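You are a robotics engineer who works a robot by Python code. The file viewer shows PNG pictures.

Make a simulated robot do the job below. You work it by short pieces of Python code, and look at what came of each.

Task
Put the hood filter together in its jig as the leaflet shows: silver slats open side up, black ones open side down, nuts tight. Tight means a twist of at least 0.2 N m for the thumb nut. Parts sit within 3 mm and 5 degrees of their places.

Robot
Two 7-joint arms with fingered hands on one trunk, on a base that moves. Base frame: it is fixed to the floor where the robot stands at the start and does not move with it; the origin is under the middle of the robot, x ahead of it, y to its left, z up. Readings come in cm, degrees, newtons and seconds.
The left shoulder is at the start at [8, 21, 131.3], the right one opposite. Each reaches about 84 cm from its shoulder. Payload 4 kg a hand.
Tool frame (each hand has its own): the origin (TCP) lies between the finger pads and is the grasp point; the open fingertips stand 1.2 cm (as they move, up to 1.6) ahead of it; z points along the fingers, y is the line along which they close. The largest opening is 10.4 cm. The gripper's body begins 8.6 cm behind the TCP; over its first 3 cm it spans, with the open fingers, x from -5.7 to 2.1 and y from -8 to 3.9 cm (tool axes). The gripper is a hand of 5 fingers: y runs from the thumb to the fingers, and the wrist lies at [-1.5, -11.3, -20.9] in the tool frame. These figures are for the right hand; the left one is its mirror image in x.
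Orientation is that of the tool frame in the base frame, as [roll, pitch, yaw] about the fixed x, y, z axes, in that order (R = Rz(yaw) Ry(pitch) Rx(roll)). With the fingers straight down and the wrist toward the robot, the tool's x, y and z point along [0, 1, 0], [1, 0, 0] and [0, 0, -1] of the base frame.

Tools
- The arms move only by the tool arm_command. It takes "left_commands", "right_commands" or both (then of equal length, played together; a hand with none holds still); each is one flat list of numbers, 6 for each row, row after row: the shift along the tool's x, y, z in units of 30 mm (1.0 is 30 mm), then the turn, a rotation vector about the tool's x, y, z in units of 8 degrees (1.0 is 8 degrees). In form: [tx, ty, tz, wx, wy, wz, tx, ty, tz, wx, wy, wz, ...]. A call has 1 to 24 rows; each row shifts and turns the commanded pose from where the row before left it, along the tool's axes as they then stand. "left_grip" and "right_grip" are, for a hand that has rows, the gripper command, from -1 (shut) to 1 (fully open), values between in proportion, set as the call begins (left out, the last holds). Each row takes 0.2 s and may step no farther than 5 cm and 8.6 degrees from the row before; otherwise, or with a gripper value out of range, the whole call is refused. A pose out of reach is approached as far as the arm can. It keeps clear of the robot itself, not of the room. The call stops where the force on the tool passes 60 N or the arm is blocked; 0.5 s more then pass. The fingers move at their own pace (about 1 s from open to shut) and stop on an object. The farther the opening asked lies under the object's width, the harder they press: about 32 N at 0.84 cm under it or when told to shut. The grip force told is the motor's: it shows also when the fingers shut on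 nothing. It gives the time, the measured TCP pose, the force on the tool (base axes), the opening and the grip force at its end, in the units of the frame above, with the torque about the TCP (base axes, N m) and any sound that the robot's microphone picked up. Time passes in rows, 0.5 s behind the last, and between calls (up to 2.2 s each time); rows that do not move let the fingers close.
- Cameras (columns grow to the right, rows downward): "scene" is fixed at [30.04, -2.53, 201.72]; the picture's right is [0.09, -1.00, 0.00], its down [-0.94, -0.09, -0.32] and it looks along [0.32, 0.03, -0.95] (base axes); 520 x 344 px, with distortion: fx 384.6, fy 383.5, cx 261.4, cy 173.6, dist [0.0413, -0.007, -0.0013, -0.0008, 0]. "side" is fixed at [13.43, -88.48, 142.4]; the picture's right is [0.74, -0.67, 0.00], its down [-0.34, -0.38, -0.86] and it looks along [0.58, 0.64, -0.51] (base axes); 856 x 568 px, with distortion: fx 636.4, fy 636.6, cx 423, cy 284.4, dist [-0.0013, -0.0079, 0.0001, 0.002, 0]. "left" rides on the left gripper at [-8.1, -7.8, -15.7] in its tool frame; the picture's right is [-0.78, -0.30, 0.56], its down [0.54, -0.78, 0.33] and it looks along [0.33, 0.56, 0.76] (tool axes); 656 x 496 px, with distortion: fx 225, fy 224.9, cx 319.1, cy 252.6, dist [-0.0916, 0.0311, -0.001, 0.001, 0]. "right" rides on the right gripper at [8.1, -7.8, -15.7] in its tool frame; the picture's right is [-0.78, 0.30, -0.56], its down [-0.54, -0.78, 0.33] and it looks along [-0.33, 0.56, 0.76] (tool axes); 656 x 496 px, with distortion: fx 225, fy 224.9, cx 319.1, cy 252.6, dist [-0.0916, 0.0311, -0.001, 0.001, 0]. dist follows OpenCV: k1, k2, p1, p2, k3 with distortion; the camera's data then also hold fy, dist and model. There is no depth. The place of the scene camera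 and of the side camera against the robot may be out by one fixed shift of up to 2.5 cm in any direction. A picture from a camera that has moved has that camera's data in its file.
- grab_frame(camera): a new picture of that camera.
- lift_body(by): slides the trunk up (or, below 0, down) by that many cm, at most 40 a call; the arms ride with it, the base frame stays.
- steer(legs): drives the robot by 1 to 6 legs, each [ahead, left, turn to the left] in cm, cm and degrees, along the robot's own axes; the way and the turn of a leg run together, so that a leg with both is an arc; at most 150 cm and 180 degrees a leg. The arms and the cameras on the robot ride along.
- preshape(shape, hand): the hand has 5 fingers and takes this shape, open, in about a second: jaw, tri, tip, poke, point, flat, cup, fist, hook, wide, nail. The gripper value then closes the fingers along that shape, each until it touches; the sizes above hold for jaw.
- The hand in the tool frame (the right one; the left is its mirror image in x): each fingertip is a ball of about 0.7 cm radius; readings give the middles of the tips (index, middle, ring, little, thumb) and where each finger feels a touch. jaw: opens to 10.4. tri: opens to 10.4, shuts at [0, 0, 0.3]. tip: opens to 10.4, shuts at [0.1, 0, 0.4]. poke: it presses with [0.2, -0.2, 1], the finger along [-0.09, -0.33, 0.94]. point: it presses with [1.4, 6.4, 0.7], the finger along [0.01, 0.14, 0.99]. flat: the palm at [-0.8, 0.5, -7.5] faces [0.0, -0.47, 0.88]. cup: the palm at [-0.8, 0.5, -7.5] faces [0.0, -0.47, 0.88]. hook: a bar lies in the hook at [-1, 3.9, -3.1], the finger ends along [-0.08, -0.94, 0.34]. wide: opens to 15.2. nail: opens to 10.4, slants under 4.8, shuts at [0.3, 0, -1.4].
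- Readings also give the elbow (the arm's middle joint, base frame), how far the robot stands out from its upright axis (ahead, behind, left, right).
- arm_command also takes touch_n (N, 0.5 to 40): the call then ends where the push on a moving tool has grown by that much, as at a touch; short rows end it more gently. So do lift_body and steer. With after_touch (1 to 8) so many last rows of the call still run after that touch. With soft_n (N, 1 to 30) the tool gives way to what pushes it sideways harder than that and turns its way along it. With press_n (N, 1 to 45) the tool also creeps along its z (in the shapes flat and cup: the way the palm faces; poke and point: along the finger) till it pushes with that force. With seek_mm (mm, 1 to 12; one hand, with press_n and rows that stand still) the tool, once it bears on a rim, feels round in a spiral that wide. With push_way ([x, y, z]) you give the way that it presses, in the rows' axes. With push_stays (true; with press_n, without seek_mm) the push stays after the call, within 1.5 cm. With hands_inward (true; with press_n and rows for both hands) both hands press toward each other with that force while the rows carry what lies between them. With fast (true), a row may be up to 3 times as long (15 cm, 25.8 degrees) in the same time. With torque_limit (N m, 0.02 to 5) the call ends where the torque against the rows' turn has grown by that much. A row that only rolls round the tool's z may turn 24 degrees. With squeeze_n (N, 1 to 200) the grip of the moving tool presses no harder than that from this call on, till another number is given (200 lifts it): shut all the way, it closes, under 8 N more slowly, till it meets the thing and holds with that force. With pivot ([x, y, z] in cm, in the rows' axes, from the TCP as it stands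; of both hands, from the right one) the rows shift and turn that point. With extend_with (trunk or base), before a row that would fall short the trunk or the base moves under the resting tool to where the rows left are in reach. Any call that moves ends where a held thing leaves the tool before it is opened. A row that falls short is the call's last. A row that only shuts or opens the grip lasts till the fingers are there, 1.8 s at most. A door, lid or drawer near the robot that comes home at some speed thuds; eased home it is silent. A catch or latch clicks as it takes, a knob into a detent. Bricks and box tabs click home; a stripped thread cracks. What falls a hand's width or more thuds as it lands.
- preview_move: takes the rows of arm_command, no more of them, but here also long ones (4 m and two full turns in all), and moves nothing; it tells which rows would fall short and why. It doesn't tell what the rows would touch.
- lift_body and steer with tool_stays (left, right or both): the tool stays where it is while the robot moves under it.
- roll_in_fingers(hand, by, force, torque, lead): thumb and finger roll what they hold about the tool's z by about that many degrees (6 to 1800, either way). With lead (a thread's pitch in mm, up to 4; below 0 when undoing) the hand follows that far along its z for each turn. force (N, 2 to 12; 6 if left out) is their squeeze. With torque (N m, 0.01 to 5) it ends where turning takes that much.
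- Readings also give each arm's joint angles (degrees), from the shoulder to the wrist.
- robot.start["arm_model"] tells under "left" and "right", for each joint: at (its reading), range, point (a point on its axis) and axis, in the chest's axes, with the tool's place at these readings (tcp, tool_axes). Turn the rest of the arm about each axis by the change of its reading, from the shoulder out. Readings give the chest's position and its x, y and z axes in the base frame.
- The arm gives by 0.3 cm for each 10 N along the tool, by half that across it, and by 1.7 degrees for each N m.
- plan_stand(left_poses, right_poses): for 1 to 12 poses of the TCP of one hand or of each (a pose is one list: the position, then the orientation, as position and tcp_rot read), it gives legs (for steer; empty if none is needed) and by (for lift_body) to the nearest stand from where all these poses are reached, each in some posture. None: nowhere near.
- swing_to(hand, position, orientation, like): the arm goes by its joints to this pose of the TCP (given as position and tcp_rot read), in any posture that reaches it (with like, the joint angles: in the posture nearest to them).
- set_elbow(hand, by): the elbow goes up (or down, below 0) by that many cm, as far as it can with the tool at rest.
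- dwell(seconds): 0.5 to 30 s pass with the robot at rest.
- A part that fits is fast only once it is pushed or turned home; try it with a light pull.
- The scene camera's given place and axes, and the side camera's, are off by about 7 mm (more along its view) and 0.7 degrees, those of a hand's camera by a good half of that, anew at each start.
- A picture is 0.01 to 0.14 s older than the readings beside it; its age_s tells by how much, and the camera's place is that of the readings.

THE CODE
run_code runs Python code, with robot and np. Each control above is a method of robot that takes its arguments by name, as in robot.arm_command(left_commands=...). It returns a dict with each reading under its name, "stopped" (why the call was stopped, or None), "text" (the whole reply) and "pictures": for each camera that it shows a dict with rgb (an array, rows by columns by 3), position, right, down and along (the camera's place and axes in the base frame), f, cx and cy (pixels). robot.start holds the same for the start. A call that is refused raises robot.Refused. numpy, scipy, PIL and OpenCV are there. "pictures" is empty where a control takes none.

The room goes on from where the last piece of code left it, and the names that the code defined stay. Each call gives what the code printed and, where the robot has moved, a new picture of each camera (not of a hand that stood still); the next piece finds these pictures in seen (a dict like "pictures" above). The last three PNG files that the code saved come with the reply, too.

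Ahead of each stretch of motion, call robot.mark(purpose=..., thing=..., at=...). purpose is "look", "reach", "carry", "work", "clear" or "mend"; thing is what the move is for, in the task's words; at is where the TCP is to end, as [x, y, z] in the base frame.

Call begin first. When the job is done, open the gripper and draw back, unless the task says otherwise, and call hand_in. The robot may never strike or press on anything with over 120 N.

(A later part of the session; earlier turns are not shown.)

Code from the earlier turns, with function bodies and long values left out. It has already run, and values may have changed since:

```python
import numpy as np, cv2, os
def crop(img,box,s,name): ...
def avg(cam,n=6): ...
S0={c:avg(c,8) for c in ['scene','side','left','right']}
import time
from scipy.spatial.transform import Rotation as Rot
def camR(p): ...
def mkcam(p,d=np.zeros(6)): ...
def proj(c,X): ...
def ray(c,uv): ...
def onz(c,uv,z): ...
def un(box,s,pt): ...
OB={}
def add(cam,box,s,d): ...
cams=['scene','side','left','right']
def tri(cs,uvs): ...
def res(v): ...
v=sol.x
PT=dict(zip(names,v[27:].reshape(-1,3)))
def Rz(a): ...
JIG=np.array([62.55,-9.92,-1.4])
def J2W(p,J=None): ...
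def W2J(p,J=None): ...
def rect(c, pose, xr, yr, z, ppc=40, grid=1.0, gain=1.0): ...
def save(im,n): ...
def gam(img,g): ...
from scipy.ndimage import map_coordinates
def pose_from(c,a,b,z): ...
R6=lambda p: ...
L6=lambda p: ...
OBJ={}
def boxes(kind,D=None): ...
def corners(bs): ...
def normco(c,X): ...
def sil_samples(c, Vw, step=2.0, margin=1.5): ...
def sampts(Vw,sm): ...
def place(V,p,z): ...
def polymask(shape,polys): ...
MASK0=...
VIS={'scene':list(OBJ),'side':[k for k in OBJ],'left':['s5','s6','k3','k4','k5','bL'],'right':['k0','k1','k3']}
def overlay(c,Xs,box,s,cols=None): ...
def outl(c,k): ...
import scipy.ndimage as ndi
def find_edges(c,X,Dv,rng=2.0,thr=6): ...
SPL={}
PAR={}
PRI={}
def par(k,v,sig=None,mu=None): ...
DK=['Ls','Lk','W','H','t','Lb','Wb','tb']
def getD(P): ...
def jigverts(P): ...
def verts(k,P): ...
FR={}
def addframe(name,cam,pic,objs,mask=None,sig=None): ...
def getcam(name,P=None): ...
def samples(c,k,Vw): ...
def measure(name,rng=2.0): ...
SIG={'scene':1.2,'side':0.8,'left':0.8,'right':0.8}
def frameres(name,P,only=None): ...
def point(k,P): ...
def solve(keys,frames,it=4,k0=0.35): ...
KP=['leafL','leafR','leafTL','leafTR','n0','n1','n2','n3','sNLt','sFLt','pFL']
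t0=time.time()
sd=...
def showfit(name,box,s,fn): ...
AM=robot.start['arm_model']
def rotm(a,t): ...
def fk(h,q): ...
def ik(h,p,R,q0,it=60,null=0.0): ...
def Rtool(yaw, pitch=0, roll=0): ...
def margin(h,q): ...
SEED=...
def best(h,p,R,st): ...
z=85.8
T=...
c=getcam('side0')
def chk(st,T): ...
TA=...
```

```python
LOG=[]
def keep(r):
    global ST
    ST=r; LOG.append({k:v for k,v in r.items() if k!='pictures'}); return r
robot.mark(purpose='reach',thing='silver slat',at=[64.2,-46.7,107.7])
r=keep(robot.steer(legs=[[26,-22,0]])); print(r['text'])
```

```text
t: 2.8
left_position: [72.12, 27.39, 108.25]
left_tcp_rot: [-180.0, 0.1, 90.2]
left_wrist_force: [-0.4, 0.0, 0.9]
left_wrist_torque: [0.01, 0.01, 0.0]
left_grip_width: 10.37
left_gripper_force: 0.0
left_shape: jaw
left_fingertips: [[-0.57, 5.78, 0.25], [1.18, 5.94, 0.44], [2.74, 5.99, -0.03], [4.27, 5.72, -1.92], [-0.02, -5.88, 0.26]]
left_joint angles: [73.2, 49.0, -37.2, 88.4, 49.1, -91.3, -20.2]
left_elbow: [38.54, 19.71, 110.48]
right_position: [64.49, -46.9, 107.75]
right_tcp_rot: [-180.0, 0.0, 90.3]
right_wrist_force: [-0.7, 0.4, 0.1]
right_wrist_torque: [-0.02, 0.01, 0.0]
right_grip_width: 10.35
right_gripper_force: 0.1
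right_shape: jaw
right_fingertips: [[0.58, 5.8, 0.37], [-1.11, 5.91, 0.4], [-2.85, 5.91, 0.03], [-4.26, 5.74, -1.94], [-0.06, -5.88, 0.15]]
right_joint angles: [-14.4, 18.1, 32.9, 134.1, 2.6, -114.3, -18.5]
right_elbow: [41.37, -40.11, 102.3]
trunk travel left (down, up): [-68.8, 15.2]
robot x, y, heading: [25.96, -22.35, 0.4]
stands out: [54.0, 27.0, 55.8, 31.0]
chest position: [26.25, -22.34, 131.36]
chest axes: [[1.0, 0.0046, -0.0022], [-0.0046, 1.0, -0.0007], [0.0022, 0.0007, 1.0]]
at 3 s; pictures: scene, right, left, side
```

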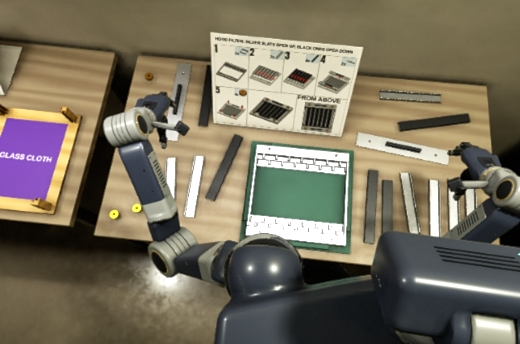

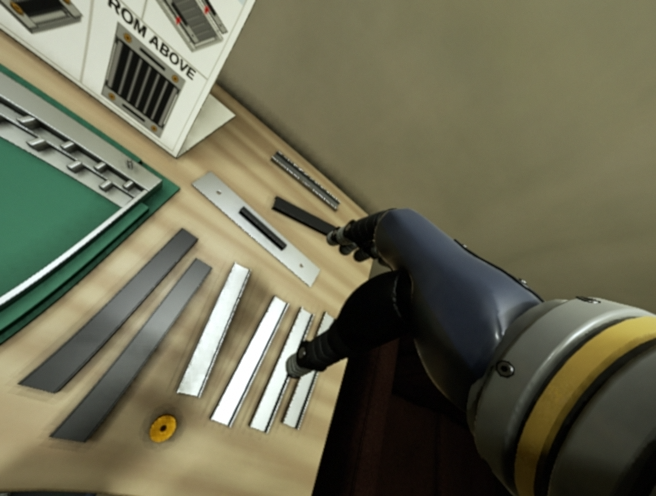

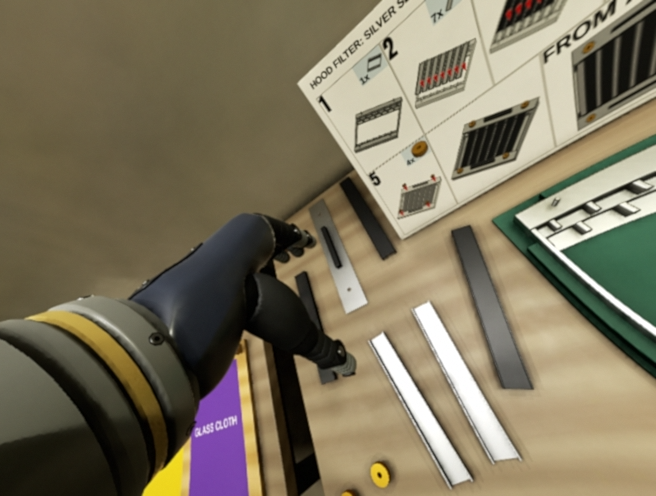

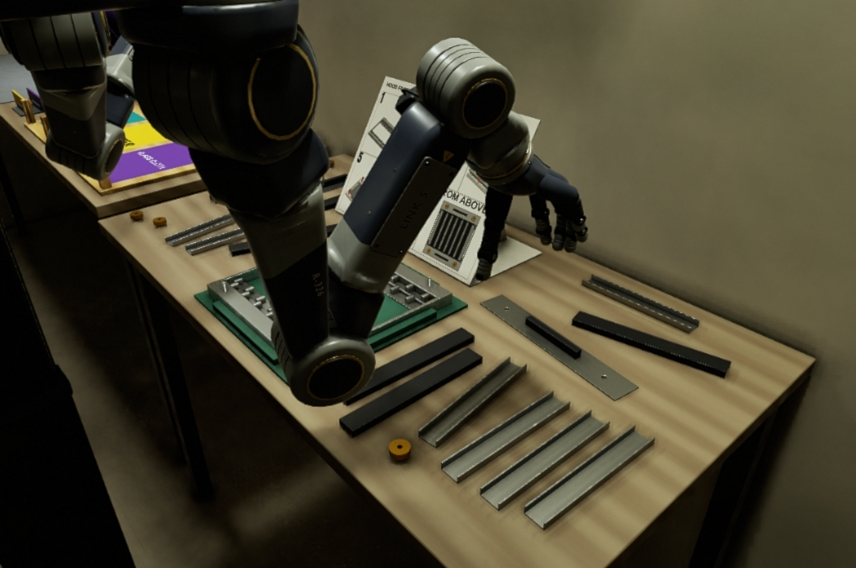

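```python
S1={c:avg(c,5) for c in ['left','right']}
HM={'right':polymask((496,656),[[(322,228),(400,203),(656,295),(656,496),(470,496),(400,335),(335,368),(290,385),(283,355),(365,280),(350,262)]])}
HM['left']=polymask((496,656),[[(0,315),(120,295),(245,207),(320,228),(318,250),(280,270),(360,355),(358,380),(330,382),(245,335),(200,400),(170,496),(0,496)]])
addframe('left1','left',S1['left'],['s5','s6','k3','k4','k5','bL','jig'],HM['left'],sig=[.08]*3+[.1]*3)
addframe('right1','right',S1['right'],['s0','s1','s2','s3','s4','k0','k1','k2','bR','jig'],HM['right'],sig=[.08]*3+[.1]*3)
_v=verts
def samples(c,k,Vw):
    if k!='jig': return sil_samples(c,Vw)
    sm=[]
    cj=W2J(c['t'],PAR['jig'])
    # plate: bottom edge on the sides that face the camera
    for (a,b,ax,sg) in [(0,2,0,-1),(4,6,0,1),(0,4,1,-1),(2,6,1,1)]:
        if cj[ax]*sg>18: sm+=[(a,b,l) for l in np.linspace(.03,.97,30)]
    for j in range(8):
        sm+=[(8+2*j,9+2*j,l) for l in np.linspace(.04,.96,30)]
    return np.array(sm)
def measure(name,rng=2.0):
    F=FR[name]; c=getcam(name); F['meas']={}
    for k in F['objs']:
        Vw=verts(k,PAR)
        if k!='jig' and ((Vw-c['t'])@c['R'])[:,2].min()<2: continue
        sm=samples(c,k,Vw); X,Dv=sampts(Vw,sm); u,nn,ok=find_edges(c,X,Dv,rng)
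        if ok.sum()>2: F['meas'][k]=(sm[ok],u[ok],nn[ok])
for f in ['left1','right1']: measure(f,2.5); print(np.median(abs(frameres(f,PAR))))
showfit('right1',(0,60,360,460),3,'a.png');showfit('left1',(280,130,656,496),3,'b.png')
crop(S1['left']['rgb'],(290,0,656,240),4,'c.png')
```

```text
0.7106739483268434
1.0403212728874172
at 3 s; pictures: a.png, b.png, c.png
```

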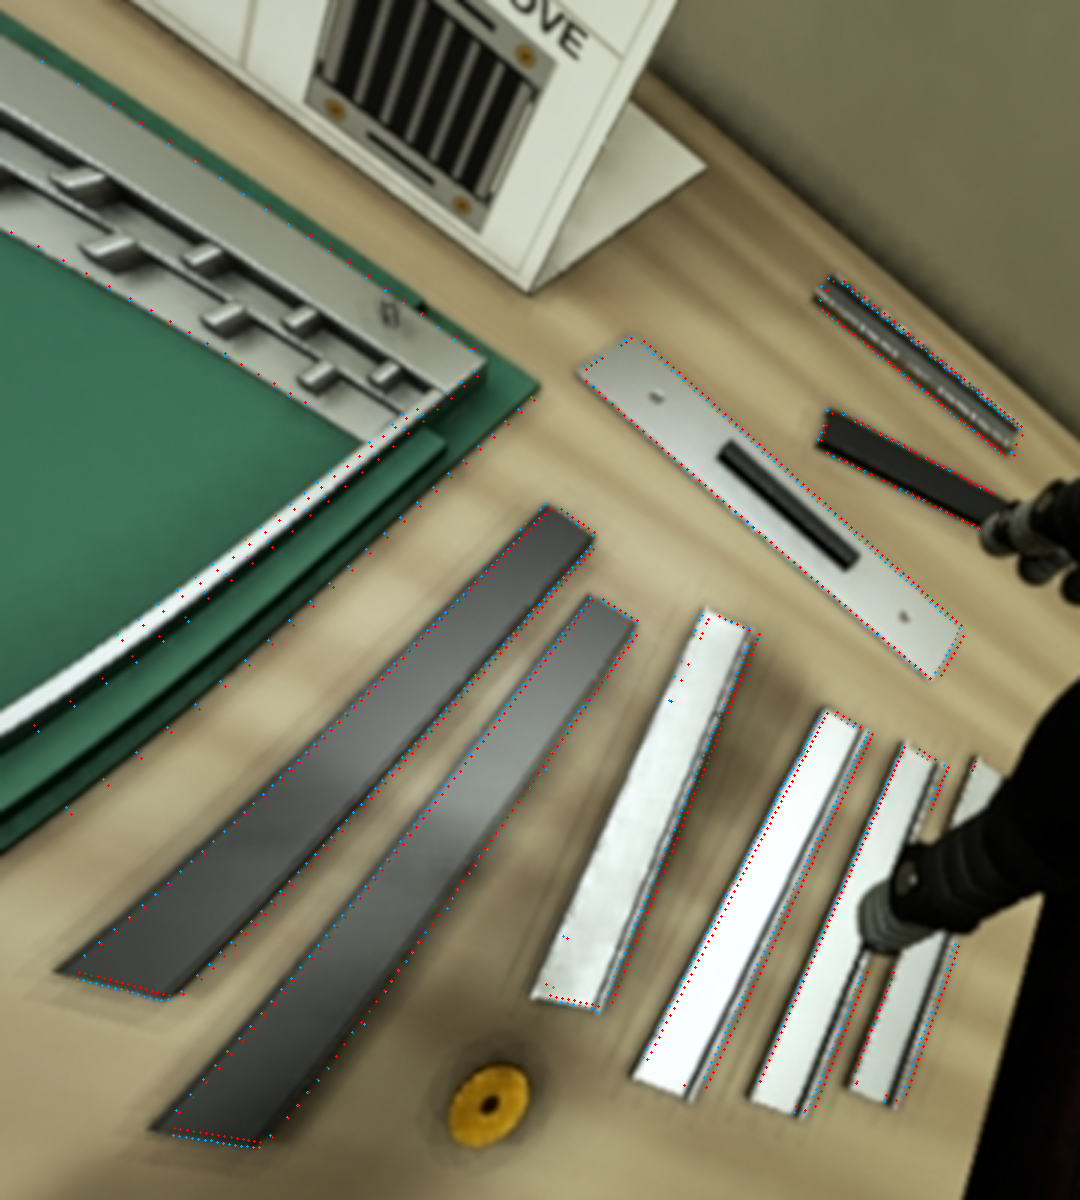

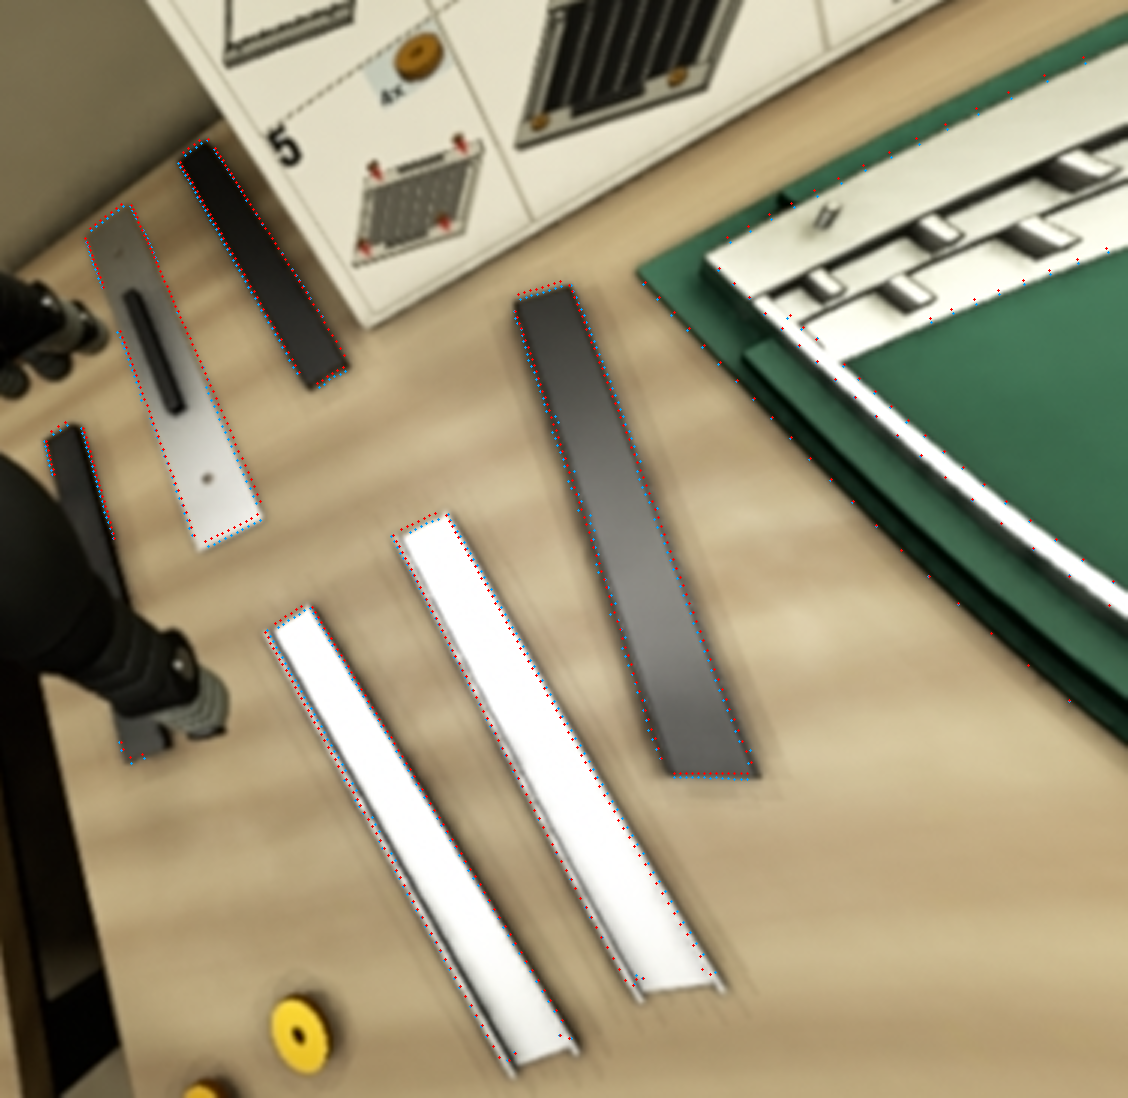

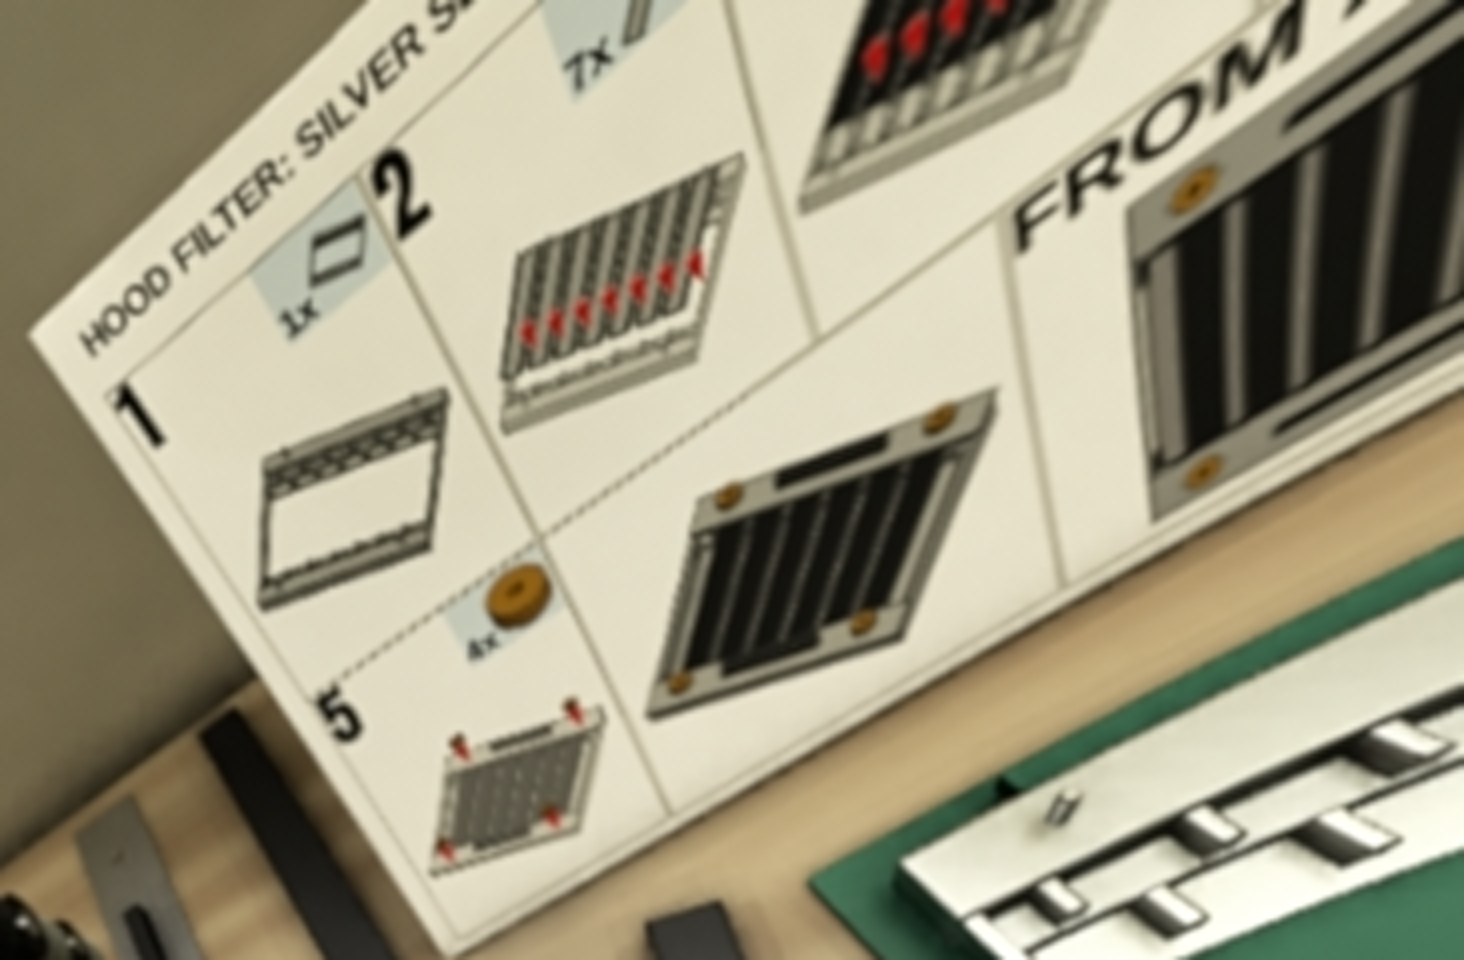

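```python
def blob(c,uv,r=3,dark=True):
    im=c['rgb'].astype(float).sum(2); x,y=uv
    for _ in range(5):
        X,Y=np.meshgrid(np.arange(int(x)-r-1,int(x)+r+3),np.arange(int(y)-r-1,int(y)+r+3)); d=np.hypot(X-x,Y-y); p=im[Y,X]
        bg=np.median(p[(d>r-0.7)&(d<r+0.7)]); w=np.clip((bg-p) if dark else (p-bg),0,None)*(d<r); w=np.clip(w-0.2*w.max(),0,None)
        x,y=(w*X).sum()/w.sum(),(w*Y).sum()/w.sum()
    return np.array([x,y])
FR['right1']['pts']={'Pn0':blob(S1['right'],un((0,60),3,(490,1105)),5),'PleafR':un((0,60),3,(529,294))}
FR['left1']['pts']={'Pn1':blob(S1['left'],un((280,130),3,(299,1035)),5),'PleafL':un((280,130),3,(369,328)),'PleafTL':un((290,0),4,(27,333)),'PpFL':un((280,130),3,(637,271))}
for rng in (2.5,1.8,1.2):
    for f in FR: measure(f,rng)
    sd=solve(list(PAR),list(FR),3)
for k in PAR: print(k,PAR[k],sd[k])
for f in FR: r=frameres(f,PAR);print(f,len(r),np.median(abs(r)))
robot.mark(purpose='reach',thing='silver slat',at=[62.3,-42.8,86.0])
r=keep(robot.preshape(shape='tri',hand='right')); print(r['right_fingertips'],r['right_grip_width'])
```

```text
scene [-0.21  0.27  0.66 -0.1  -0.07  0.54] [0.43 0.45 0.41 0.16 0.11 0.1 ]
side [ 0.01 -0.52 -0.35 -0.12  0.05  0.44] [0.43 0.43 0.42 0.04 0.1  0.06]
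left [-0.04 -0.31 -0.28  0.28  0.11 -0.32] [0.18 0.18 0.18 0.1  0.11 0.11]
right [-0.33  0.06  0.19 -0.03  0.08 -0.25] [0.18 0.17 0.17 0.09 0.09 0.1 ]
shift [-0.35  0.8  -0.39] [0.47 0.45 0.45]
ZT [84.79] [0.19]
dim [20.05 23.13  2.8   1.18  0.12 29.45  4.85  0.17] [0.05 0.05 0.01 0.02 0.01 0.09 0.03 0.03]
s0 [ 62.33 -44.03   6.58] [0.19 0.19 0.15]
s1 [ 60.72 -51.38  -2.84] [0.19 0.2  0.14]
s2 [ 61.31 -57.13  -2.55] [0.2  0.21 0.14]
s3 [ 62.98 -62.31  -3.58] [0.2  0.21 0.13]
s4 [ 99.47 -45.65  89.81] [0.22 0.22 0.23]
s5 [62.96 22.93 -1.31] [0.18 0.17 0.15]
s6 [61.59 30.41  7.23] [0.18 0.18 0.14]
k0 [ 60.65 -32.14  -3.7 ] [0.18 0.18 0.14]
k1 [ 57.58 -37.    -1.75] [0.18 0.18 0.13]
k2 [ 90.57 -52.76 101.94] [0.22 0.22 0.19]
k3 [ 69.74  14.17 -17.4 ] [0.18 0.17 0.13]
k4 [79.25 42.61 -1.9 ] [0.2  0.19 0.22]
k5 [94.91 22.91 -0.04] [0.21 0.19 0.19]
bR [ 80.8  -42.43  81.19] [0.2  0.2  0.14]
bL [92.4  32.59 -1.57] [0.21 0.19 0.18]
jig [62.43 -9.78 -1.61] [0.17 0.17 0.11]
jd [16.52  0.3  14.57 14.69  2.71 14.1   8.02  0.91 11.85] [0.04 0.05 0.03 0.03 0.02 0.03 0.02 0.03 0.3 ]
e_left0 [ 0.01  0.   -0.01 -0.03  0.   -0.04] [0.04 0.04 0.04 0.07 0.07 0.07]
e_right0 [-0.02 -0.   -0.    0.01 -0.04 -0.02] [0.04 0.04 0.04 0.07 0.07 0.07]
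PleafL [84.83 19.41 85.37] [0.21 0.19 0.21]
PleafR [ 83.3  -22.82  85.24] [0.22 0.2  0.22]
PleafTL [ 99.81  18.83 111.57] [0.24 0.22 0.21]
PleafTR [ 98.18 -23.45 111.65] [0.25 0.21 0.19]
Pn0 [ 48.54 -44.32  86.23] [0.21 0.23 0.24]
Pn1 [53.99 39.04 86.21] [0.18 0.19 0.21]
Pn2 [51.48 45.32 86.64] [0.2  0.2  0.22]
Pn3 [100.21  43.43  86.09] [0.27 0.23 0.25]
PsNLt [49.46  1.21 89.19] [0.21 0.2  0.24]
PsFLt [76.19  0.48 89.11] [0.23 0.21 0.24]
PpFL [79.37  6.35 85.16] [0.2  0.19 0.21]
e_left1 [-0.04 -0.04  0.    0.09  0.02  0.02] [0.07 0.07 0.06 0.08 0.08 0.07]
e_right1 [ 0.03  0.01  0.02 -0.02  0.08 -0.01] [0.06 0.06 0.06 0.08 0.08 0.07]
scene0 1289 0.20491675939813875
side0 1830 0.11457872921954512
left0 578 0.1850518726202599
right0 558 0.14127845310032072
left1 714 0.22303428119851032
right1 1036 0.22734105744443978
[[0.79, 5.83, 0.33], [-0.84, 5.94, 0.48], [-2.61, -0.73, -5.01], [-3.73, -1.01, -5.6], [-0.06, -5.88, 0.15]] 10.21
at 4 s; pictures: scene, side
```

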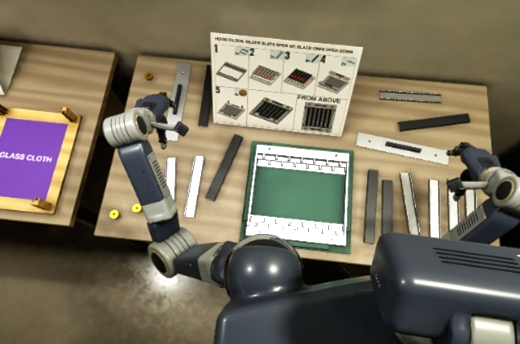

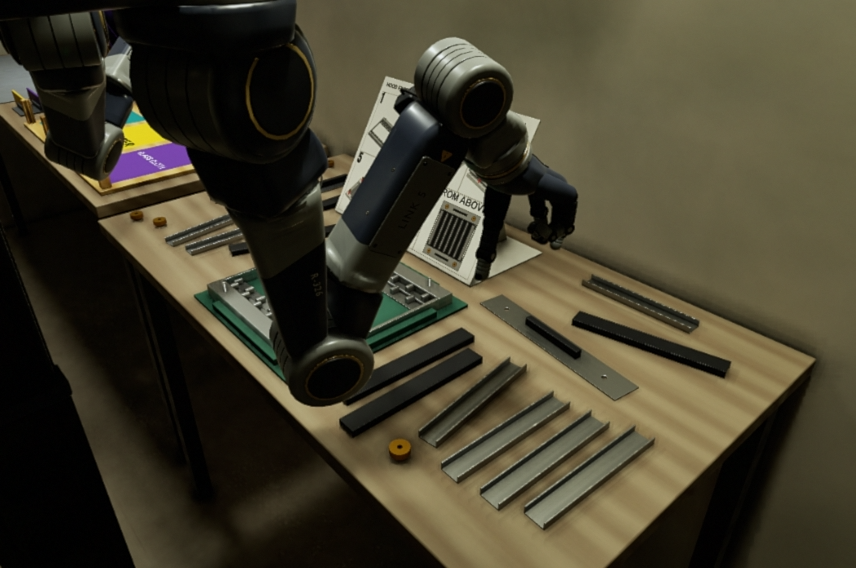

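```python
from scipy.spatial.transform import Slerp
def cur(h,r=None):
    r=ST if r is None else r
    return np.array(r[h+'_position'],float),Rot.from_euler('xyz',r[h+'_tcp_rot'],degrees=True).as_matrix()
def rows_from(p0,R0,poses):
    out=[]
    for p,R in poses:
        out+=list(R0.T@(p-p0)/3.0)+list(np.degrees(Rot.from_matrix(R0.T@R).as_rotvec())/8.0); p0,R0=p,R
    return [float(x) for x in out]
def path(p0,R0,via,R1,rot=(0.,1.),rad=4.,vmax=4.2,wmax=8.0,v0=1.5,v1=0.8,acc=1.3,n=None):
    # polyline with rounded corners; the turn runs over the share rot of the way
    W=[np.array(p0,float)]+[np.array(w,float) for w in via]; pts=[W[0]]
    for i in range(1,len(W)-1):
        a,b,c=W[i-1],W[i],W[i+1]; la,lc=np.linalg.norm(b-a),np.linalg.norm(c-b)
        r_=rad[i-1] if np.ndim(rad) else rad
        A=b+(a-b)/la*min(r_,la*(0.9 if i==1 else 0.5)); B=b+(c-b)/lc*min(r_,lc*(0.9 if i==len(W)-2 else 0.5))
        pts+=[(1-t)**2*A+2*t*(1-t)*b+t*t*B for t in np.linspace(0,1,15)]
    pts.append(W[-1]); pts=np.array(pts); s=np.r_[0,np.cumsum(np.linalg.norm(np.diff(pts,axis=0),axis=1)+1e-9)]; L=s[-1]
    rv=Rot.from_matrix(R0.T@R1).as_rotvec(); ang=np.degrees(np.linalg.norm(rv))
    ss=np.linspace(0,L,600); u=np.clip((ss/L-rot[0])/(rot[1]-rot[0]),0,1); u=0.6*u+0.4*(3*u*u-2*u**3)
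    vv=np.minimum(vmax,np.minimum(np.sqrt(v0**2+2*acc*ss),np.sqrt(v1**2+2*acc*(L-ss))))
    dt=np.maximum(np.diff(ss)/vv[1:],np.diff(u)*ang/wmax); T=np.r_[0,np.cumsum(dt)]; N=max(1,int(np.ceil(T[-1]))) if n is None else n
    out=[]
    for t in np.linspace(0,T[-1],N+1)[1:]:
        sv=np.interp(t,T,ss); uv=np.interp(t,T,u)
        out.append((np.array([np.interp(sv,s,pts[:,k]) for k in range(3)]),R0@Rot.from_rotvec(rv*uv).as_matrix()))
    return out
def plan(h,via,R1=None,**kw):
    p0,R0=cur(h); return rows_from(p0,R0,path(p0,R0,via,R0 if R1 is None else R1,**kw))
def brief(r,h):
    print('t',r['t'],h,np.round(r[h+'_position'],2),r[h+'_tcp_rot'],'F',r[h+'_wrist_force'],'T',r[h+'_wrist_torque'],'w',r[h+'_grip_width'],'gf',r[h+'_gripper_force'],'stop:',r['stopped'])
    print('  tips',r[h+'_fingertips'],'q',r[h+'_joint angles'],'elbow',r[h+'_elbow'],'chest',r['chest position'])
    ex=[l for l in r['text'].split('\n') if not (l.startswith(('left_','right_','t:','trunk','robot x','stands','chest')))]+[l for l in r['text'].split('\n') if l.startswith(h) and ('touch' in l or 'mean' in l or 'feel' in l)]
    if ex: print('  ',ex)
def run(h,rows,grip=None,**kw):
    a={h+'_commands':rows}
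    if grip is not None: a[h+'_grip']=grip
    r=keep(robot.arm_command(**a,**kw)); brief(r,h); return r
def gval(w): return float(np.clip(2*w/10.4-1,-1,1))
TA=[('right','s0',(62.4,-43,z),186),('right','s3',(63,-61,z),176),('right','s4',(98.1,-45.9,z),90),('right','k2',(90.7,-53,z),102),('right','slot-12',(62.2,-20.5,z),178),('right','slot4',(62.6,-4.5,z),178),('left','s6',(61.7,29,z),187),('left','s6',(61.7,29,z),7),('left','slot8',(62.7,-3,z),178),('left','slot8',(62.7,-3,z),-2),('left','k3',(69.8,14.2,z),163),('left','k3',(69.8,14.2,z),-17)]
chk((26,-22.3,0,131.3),TA)
def opose(k): return PAR[k]
ps=place(np.array([0,1.34,0]),PAR['s0'],PAR['ZT'][0]); print(ps)
rows=plan('right',[ps+[0,0,9],ps+[0,0,4.5]],Rtool(180+PAR['s0'][2]),rot=(0,0.95))
print(len(rows)//6); print(robot.preview_move(right_commands=rows)['text'])
```

```text
(26, -22.3, 0, 131.3)
  right s0 (186,) err 0.0 margin 31 [  76.   45. -100.   86.   83.  -75.  -86.] [ 37. -65. 110.]
  right s3 (176,) err 0.0 margin 24 [  83.   48.  -83.   66.   85.  -89. -106.] [ 35. -66. 111.]
  right s4 (90,) err 0.0 margin 19 [ 13.  58. -52.  21.  41. -35.   6.] [ 58. -51. 115.]
  right k2 (102,) err 0.0 margin 44 [ 38.  49. -59.  46.  51. -44. -17.] [ 50. -58. 111.]
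  right slot-12 (178,) err 0.0 margin 50 [ 42.  26. -86.  89.  53. -65. -49.] [ 43. -54. 104.]
  right slot4 (178,) err 0.0 margin 64 [ -4.  40. -71.  69.  54. -51. -28.] [ 53. -44. 108.]
  left s6 (187,) err 0.0 margin 50 [-20.  26.  76.  85. -51. -65.  48.] [ 45.  -7. 104.]
  left s6 (7,) err 0.0 margin 22 [  76.   58.  -77.   36.   91.  -93. -126.] [ 38.  24. 115.]
  left slot8 (178,) err 0.0 margin 21 [-86.  52. 112.  92. -87. -65.  82.] [ 34. -25. 113.]
  left slot8 (-2,) err 0.0 margin 30 [  77.   43. -100.   88.   80.  -73.  -81.] [ 37.  19. 110.]
  left k3 (163,) err 0.0 margin 46 [-51.  20.  77.  89. -47. -69.  51.] [ 39. -10. 103.]
  left k3 (-17,) err 0.0 margin 24 [  58.   57.  -83.   44.   94.  -91. -123.] [ 46.  21. 115.]
[ 62.18 -42.69  84.79]
13
every row is in reach
right fingertips at the last pose, as now bent (base frame): [[60.6, -37.1, 89.0], [62.3, -36.8, 88.9], [64.8, -43.3, 94.3], [65.8, -43.4, 94.9], [62.8, -48.7, 89.1]]
at 4 s; pictures: scene, side
```

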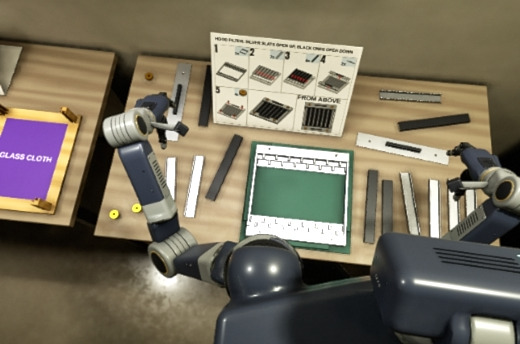

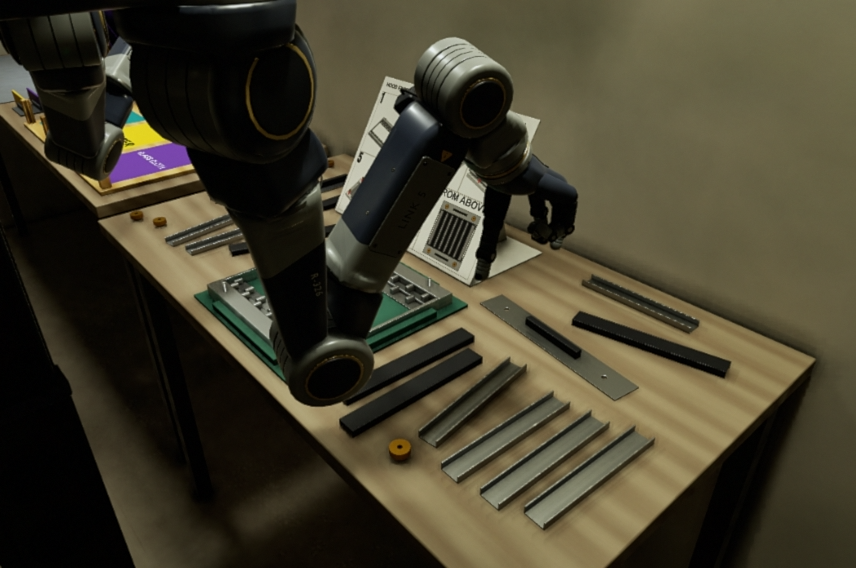

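```python
rows=plan('right',[ps+[0,0,9],ps+[0,0,4.0]],Rtool(180+PAR['s0'][2]),rot=(0,0.95))
r=run('right',rows,gval(1.3)); print(r['text'])
```

```text
t 7.4 right [ 61.99 -42.86  88.74] [180.0, -0.4, -173.6] F [0.1, -0.1, -0.4] T [0.0, 0.06, -0.01] w 1.29 gf 0.1 stop: None
  tips [[0.92, 1.38, 0.36], [-0.8, 1.32, 0.38], [-2.49, -0.73, -5.52], [-3.58, -0.88, -6.28], [0.02, -1.39, 0.28]] q [28.8, 10.7, -10.6, 91.6, 39.0, -114.2, -102.0] elbow [37.02, -45.23, 101.7] chest [26.21, -22.32, 131.38]
   ["right joints allow a turn about the tool's z of: [90.0, -150.0]"]
t: 7.4
left_position: [72.08, 27.4, 108.25]
left_tcp_rot: [-180.0, 0.1, 90.3]
left_wrist_force: [0.3, 0.1, 0.4]
left_wrist_torque: [0.01, -0.01, -0.02]
left_grip_width: 10.37
left_gripper_force: 0.1
left_shape: jaw
left_fingertips: [[-0.57, 5.78, 0.25], [1.18, 5.94, 0.44], [2.74, 5.99, -0.03], [4.27, 5.72, -1.92], [-0.02, -5.88, 0.26]]
left_joint angles: [73.2, 49.0, -37.2, 88.4, 49.1, -91.3, -20.2]
left_elbow: [38.54, 19.71, 110.48]
right_position: [61.99, -42.86, 88.74]
right_tcp_rot: [180.0, -0.4, -173.6]
right_wrist_force: [0.1, -0.1, -0.4]
right_wrist_torque: [0.0, 0.06, -0.01]
right_grip_width: 1.29
right_gripper_force: 0.1
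right_shape: tri
right_fingertips: [[0.92, 1.38, 0.36], [-0.8, 1.32, 0.38], [-2.49, -0.73, -5.52], [-3.58, -0.88, -6.28], [0.02, -1.39, 0.28]]
right_joint angles: [28.8, 10.7, -10.6, 91.6, 39.0, -114.2, -102.0]
right_elbow: [37.02, -45.23, 101.7]
right joints allow a turn about the tool's z of: [90.0, -150.0]
trunk travel left (down, up): [-68.8, 15.2]
robot x, y, heading: [25.95, -22.34, 0.4]
stands out: [53.9, 27.0, 55.8, 37.1]
chest position: [26.21, -22.32, 131.38]
chest axes: [[1.0, 0.0047, -0.0019], [-0.0047, 1.0, -0.0008], [0.0019, 0.0008, 1.0]]
at 7 s; pictures: scene, right, side
```

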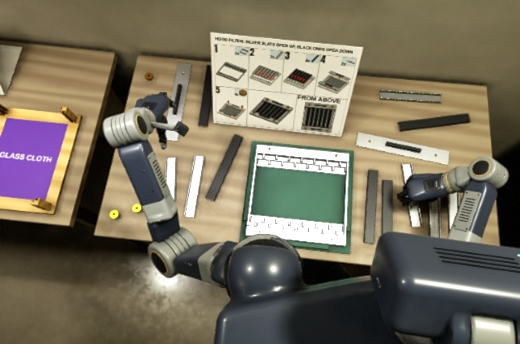

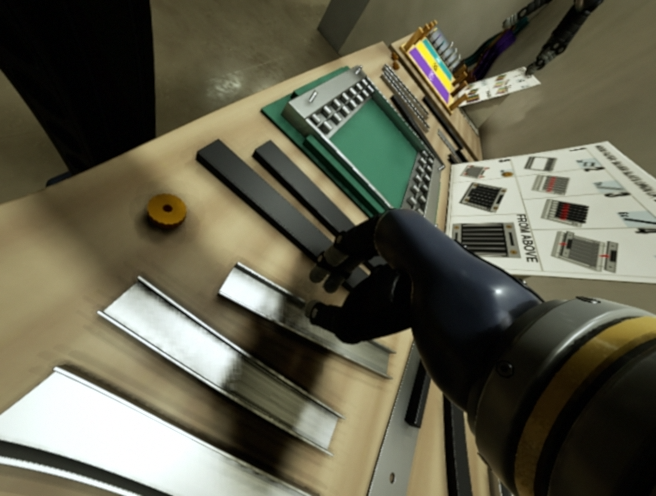

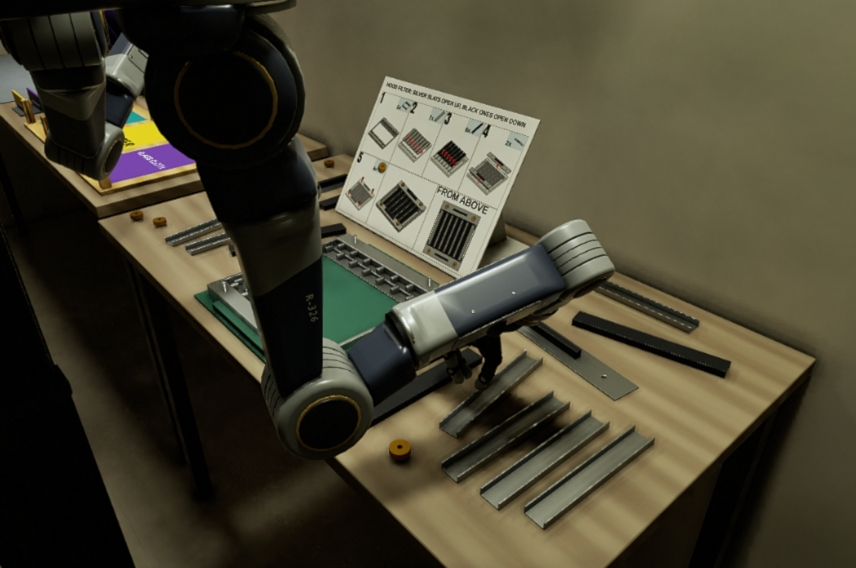

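```python
S2={c:avg(c,4) for c in ['right','side','scene']}
def cr(img,box,s,g=1):
    x0,y0,x1,y1=box
    return gam(cv2.resize(img[y0:y1,x0:x1],None,fx=s,fy=s,interpolation=cv2.INTER_CUBIC),g)
save(np.hstack([cr(S0['side']['rgb'],(380,310,580,480),4,1.5),cr(S2['side']['rgb'],(380,310,580,480),4,1.5)]),'a.png')
save(np.hstack([cr(S0['scene']['rgb'],(360,140,500,260),5,1.),cr(S2['scene']['rgb'],(360,140,500,260),5,1.)]),'b.png')
addframe('right2','right',S2['right'],[],None)
c=getcam('right2')
def outl(c,k):
    Vw=verts(k,PAR); return sampts(Vw,samples(c,k,Vw))[0]
c['rgb']=gam(c['rgb'],1.5)
save(overlay(c,[outl(c,k) for k in ['s0','s1','s2','k0','k1','jig']],(50,50,470,496),3),'c.png')
```

```text
at 7 s; pictures: a.png, b.png, c.png
```

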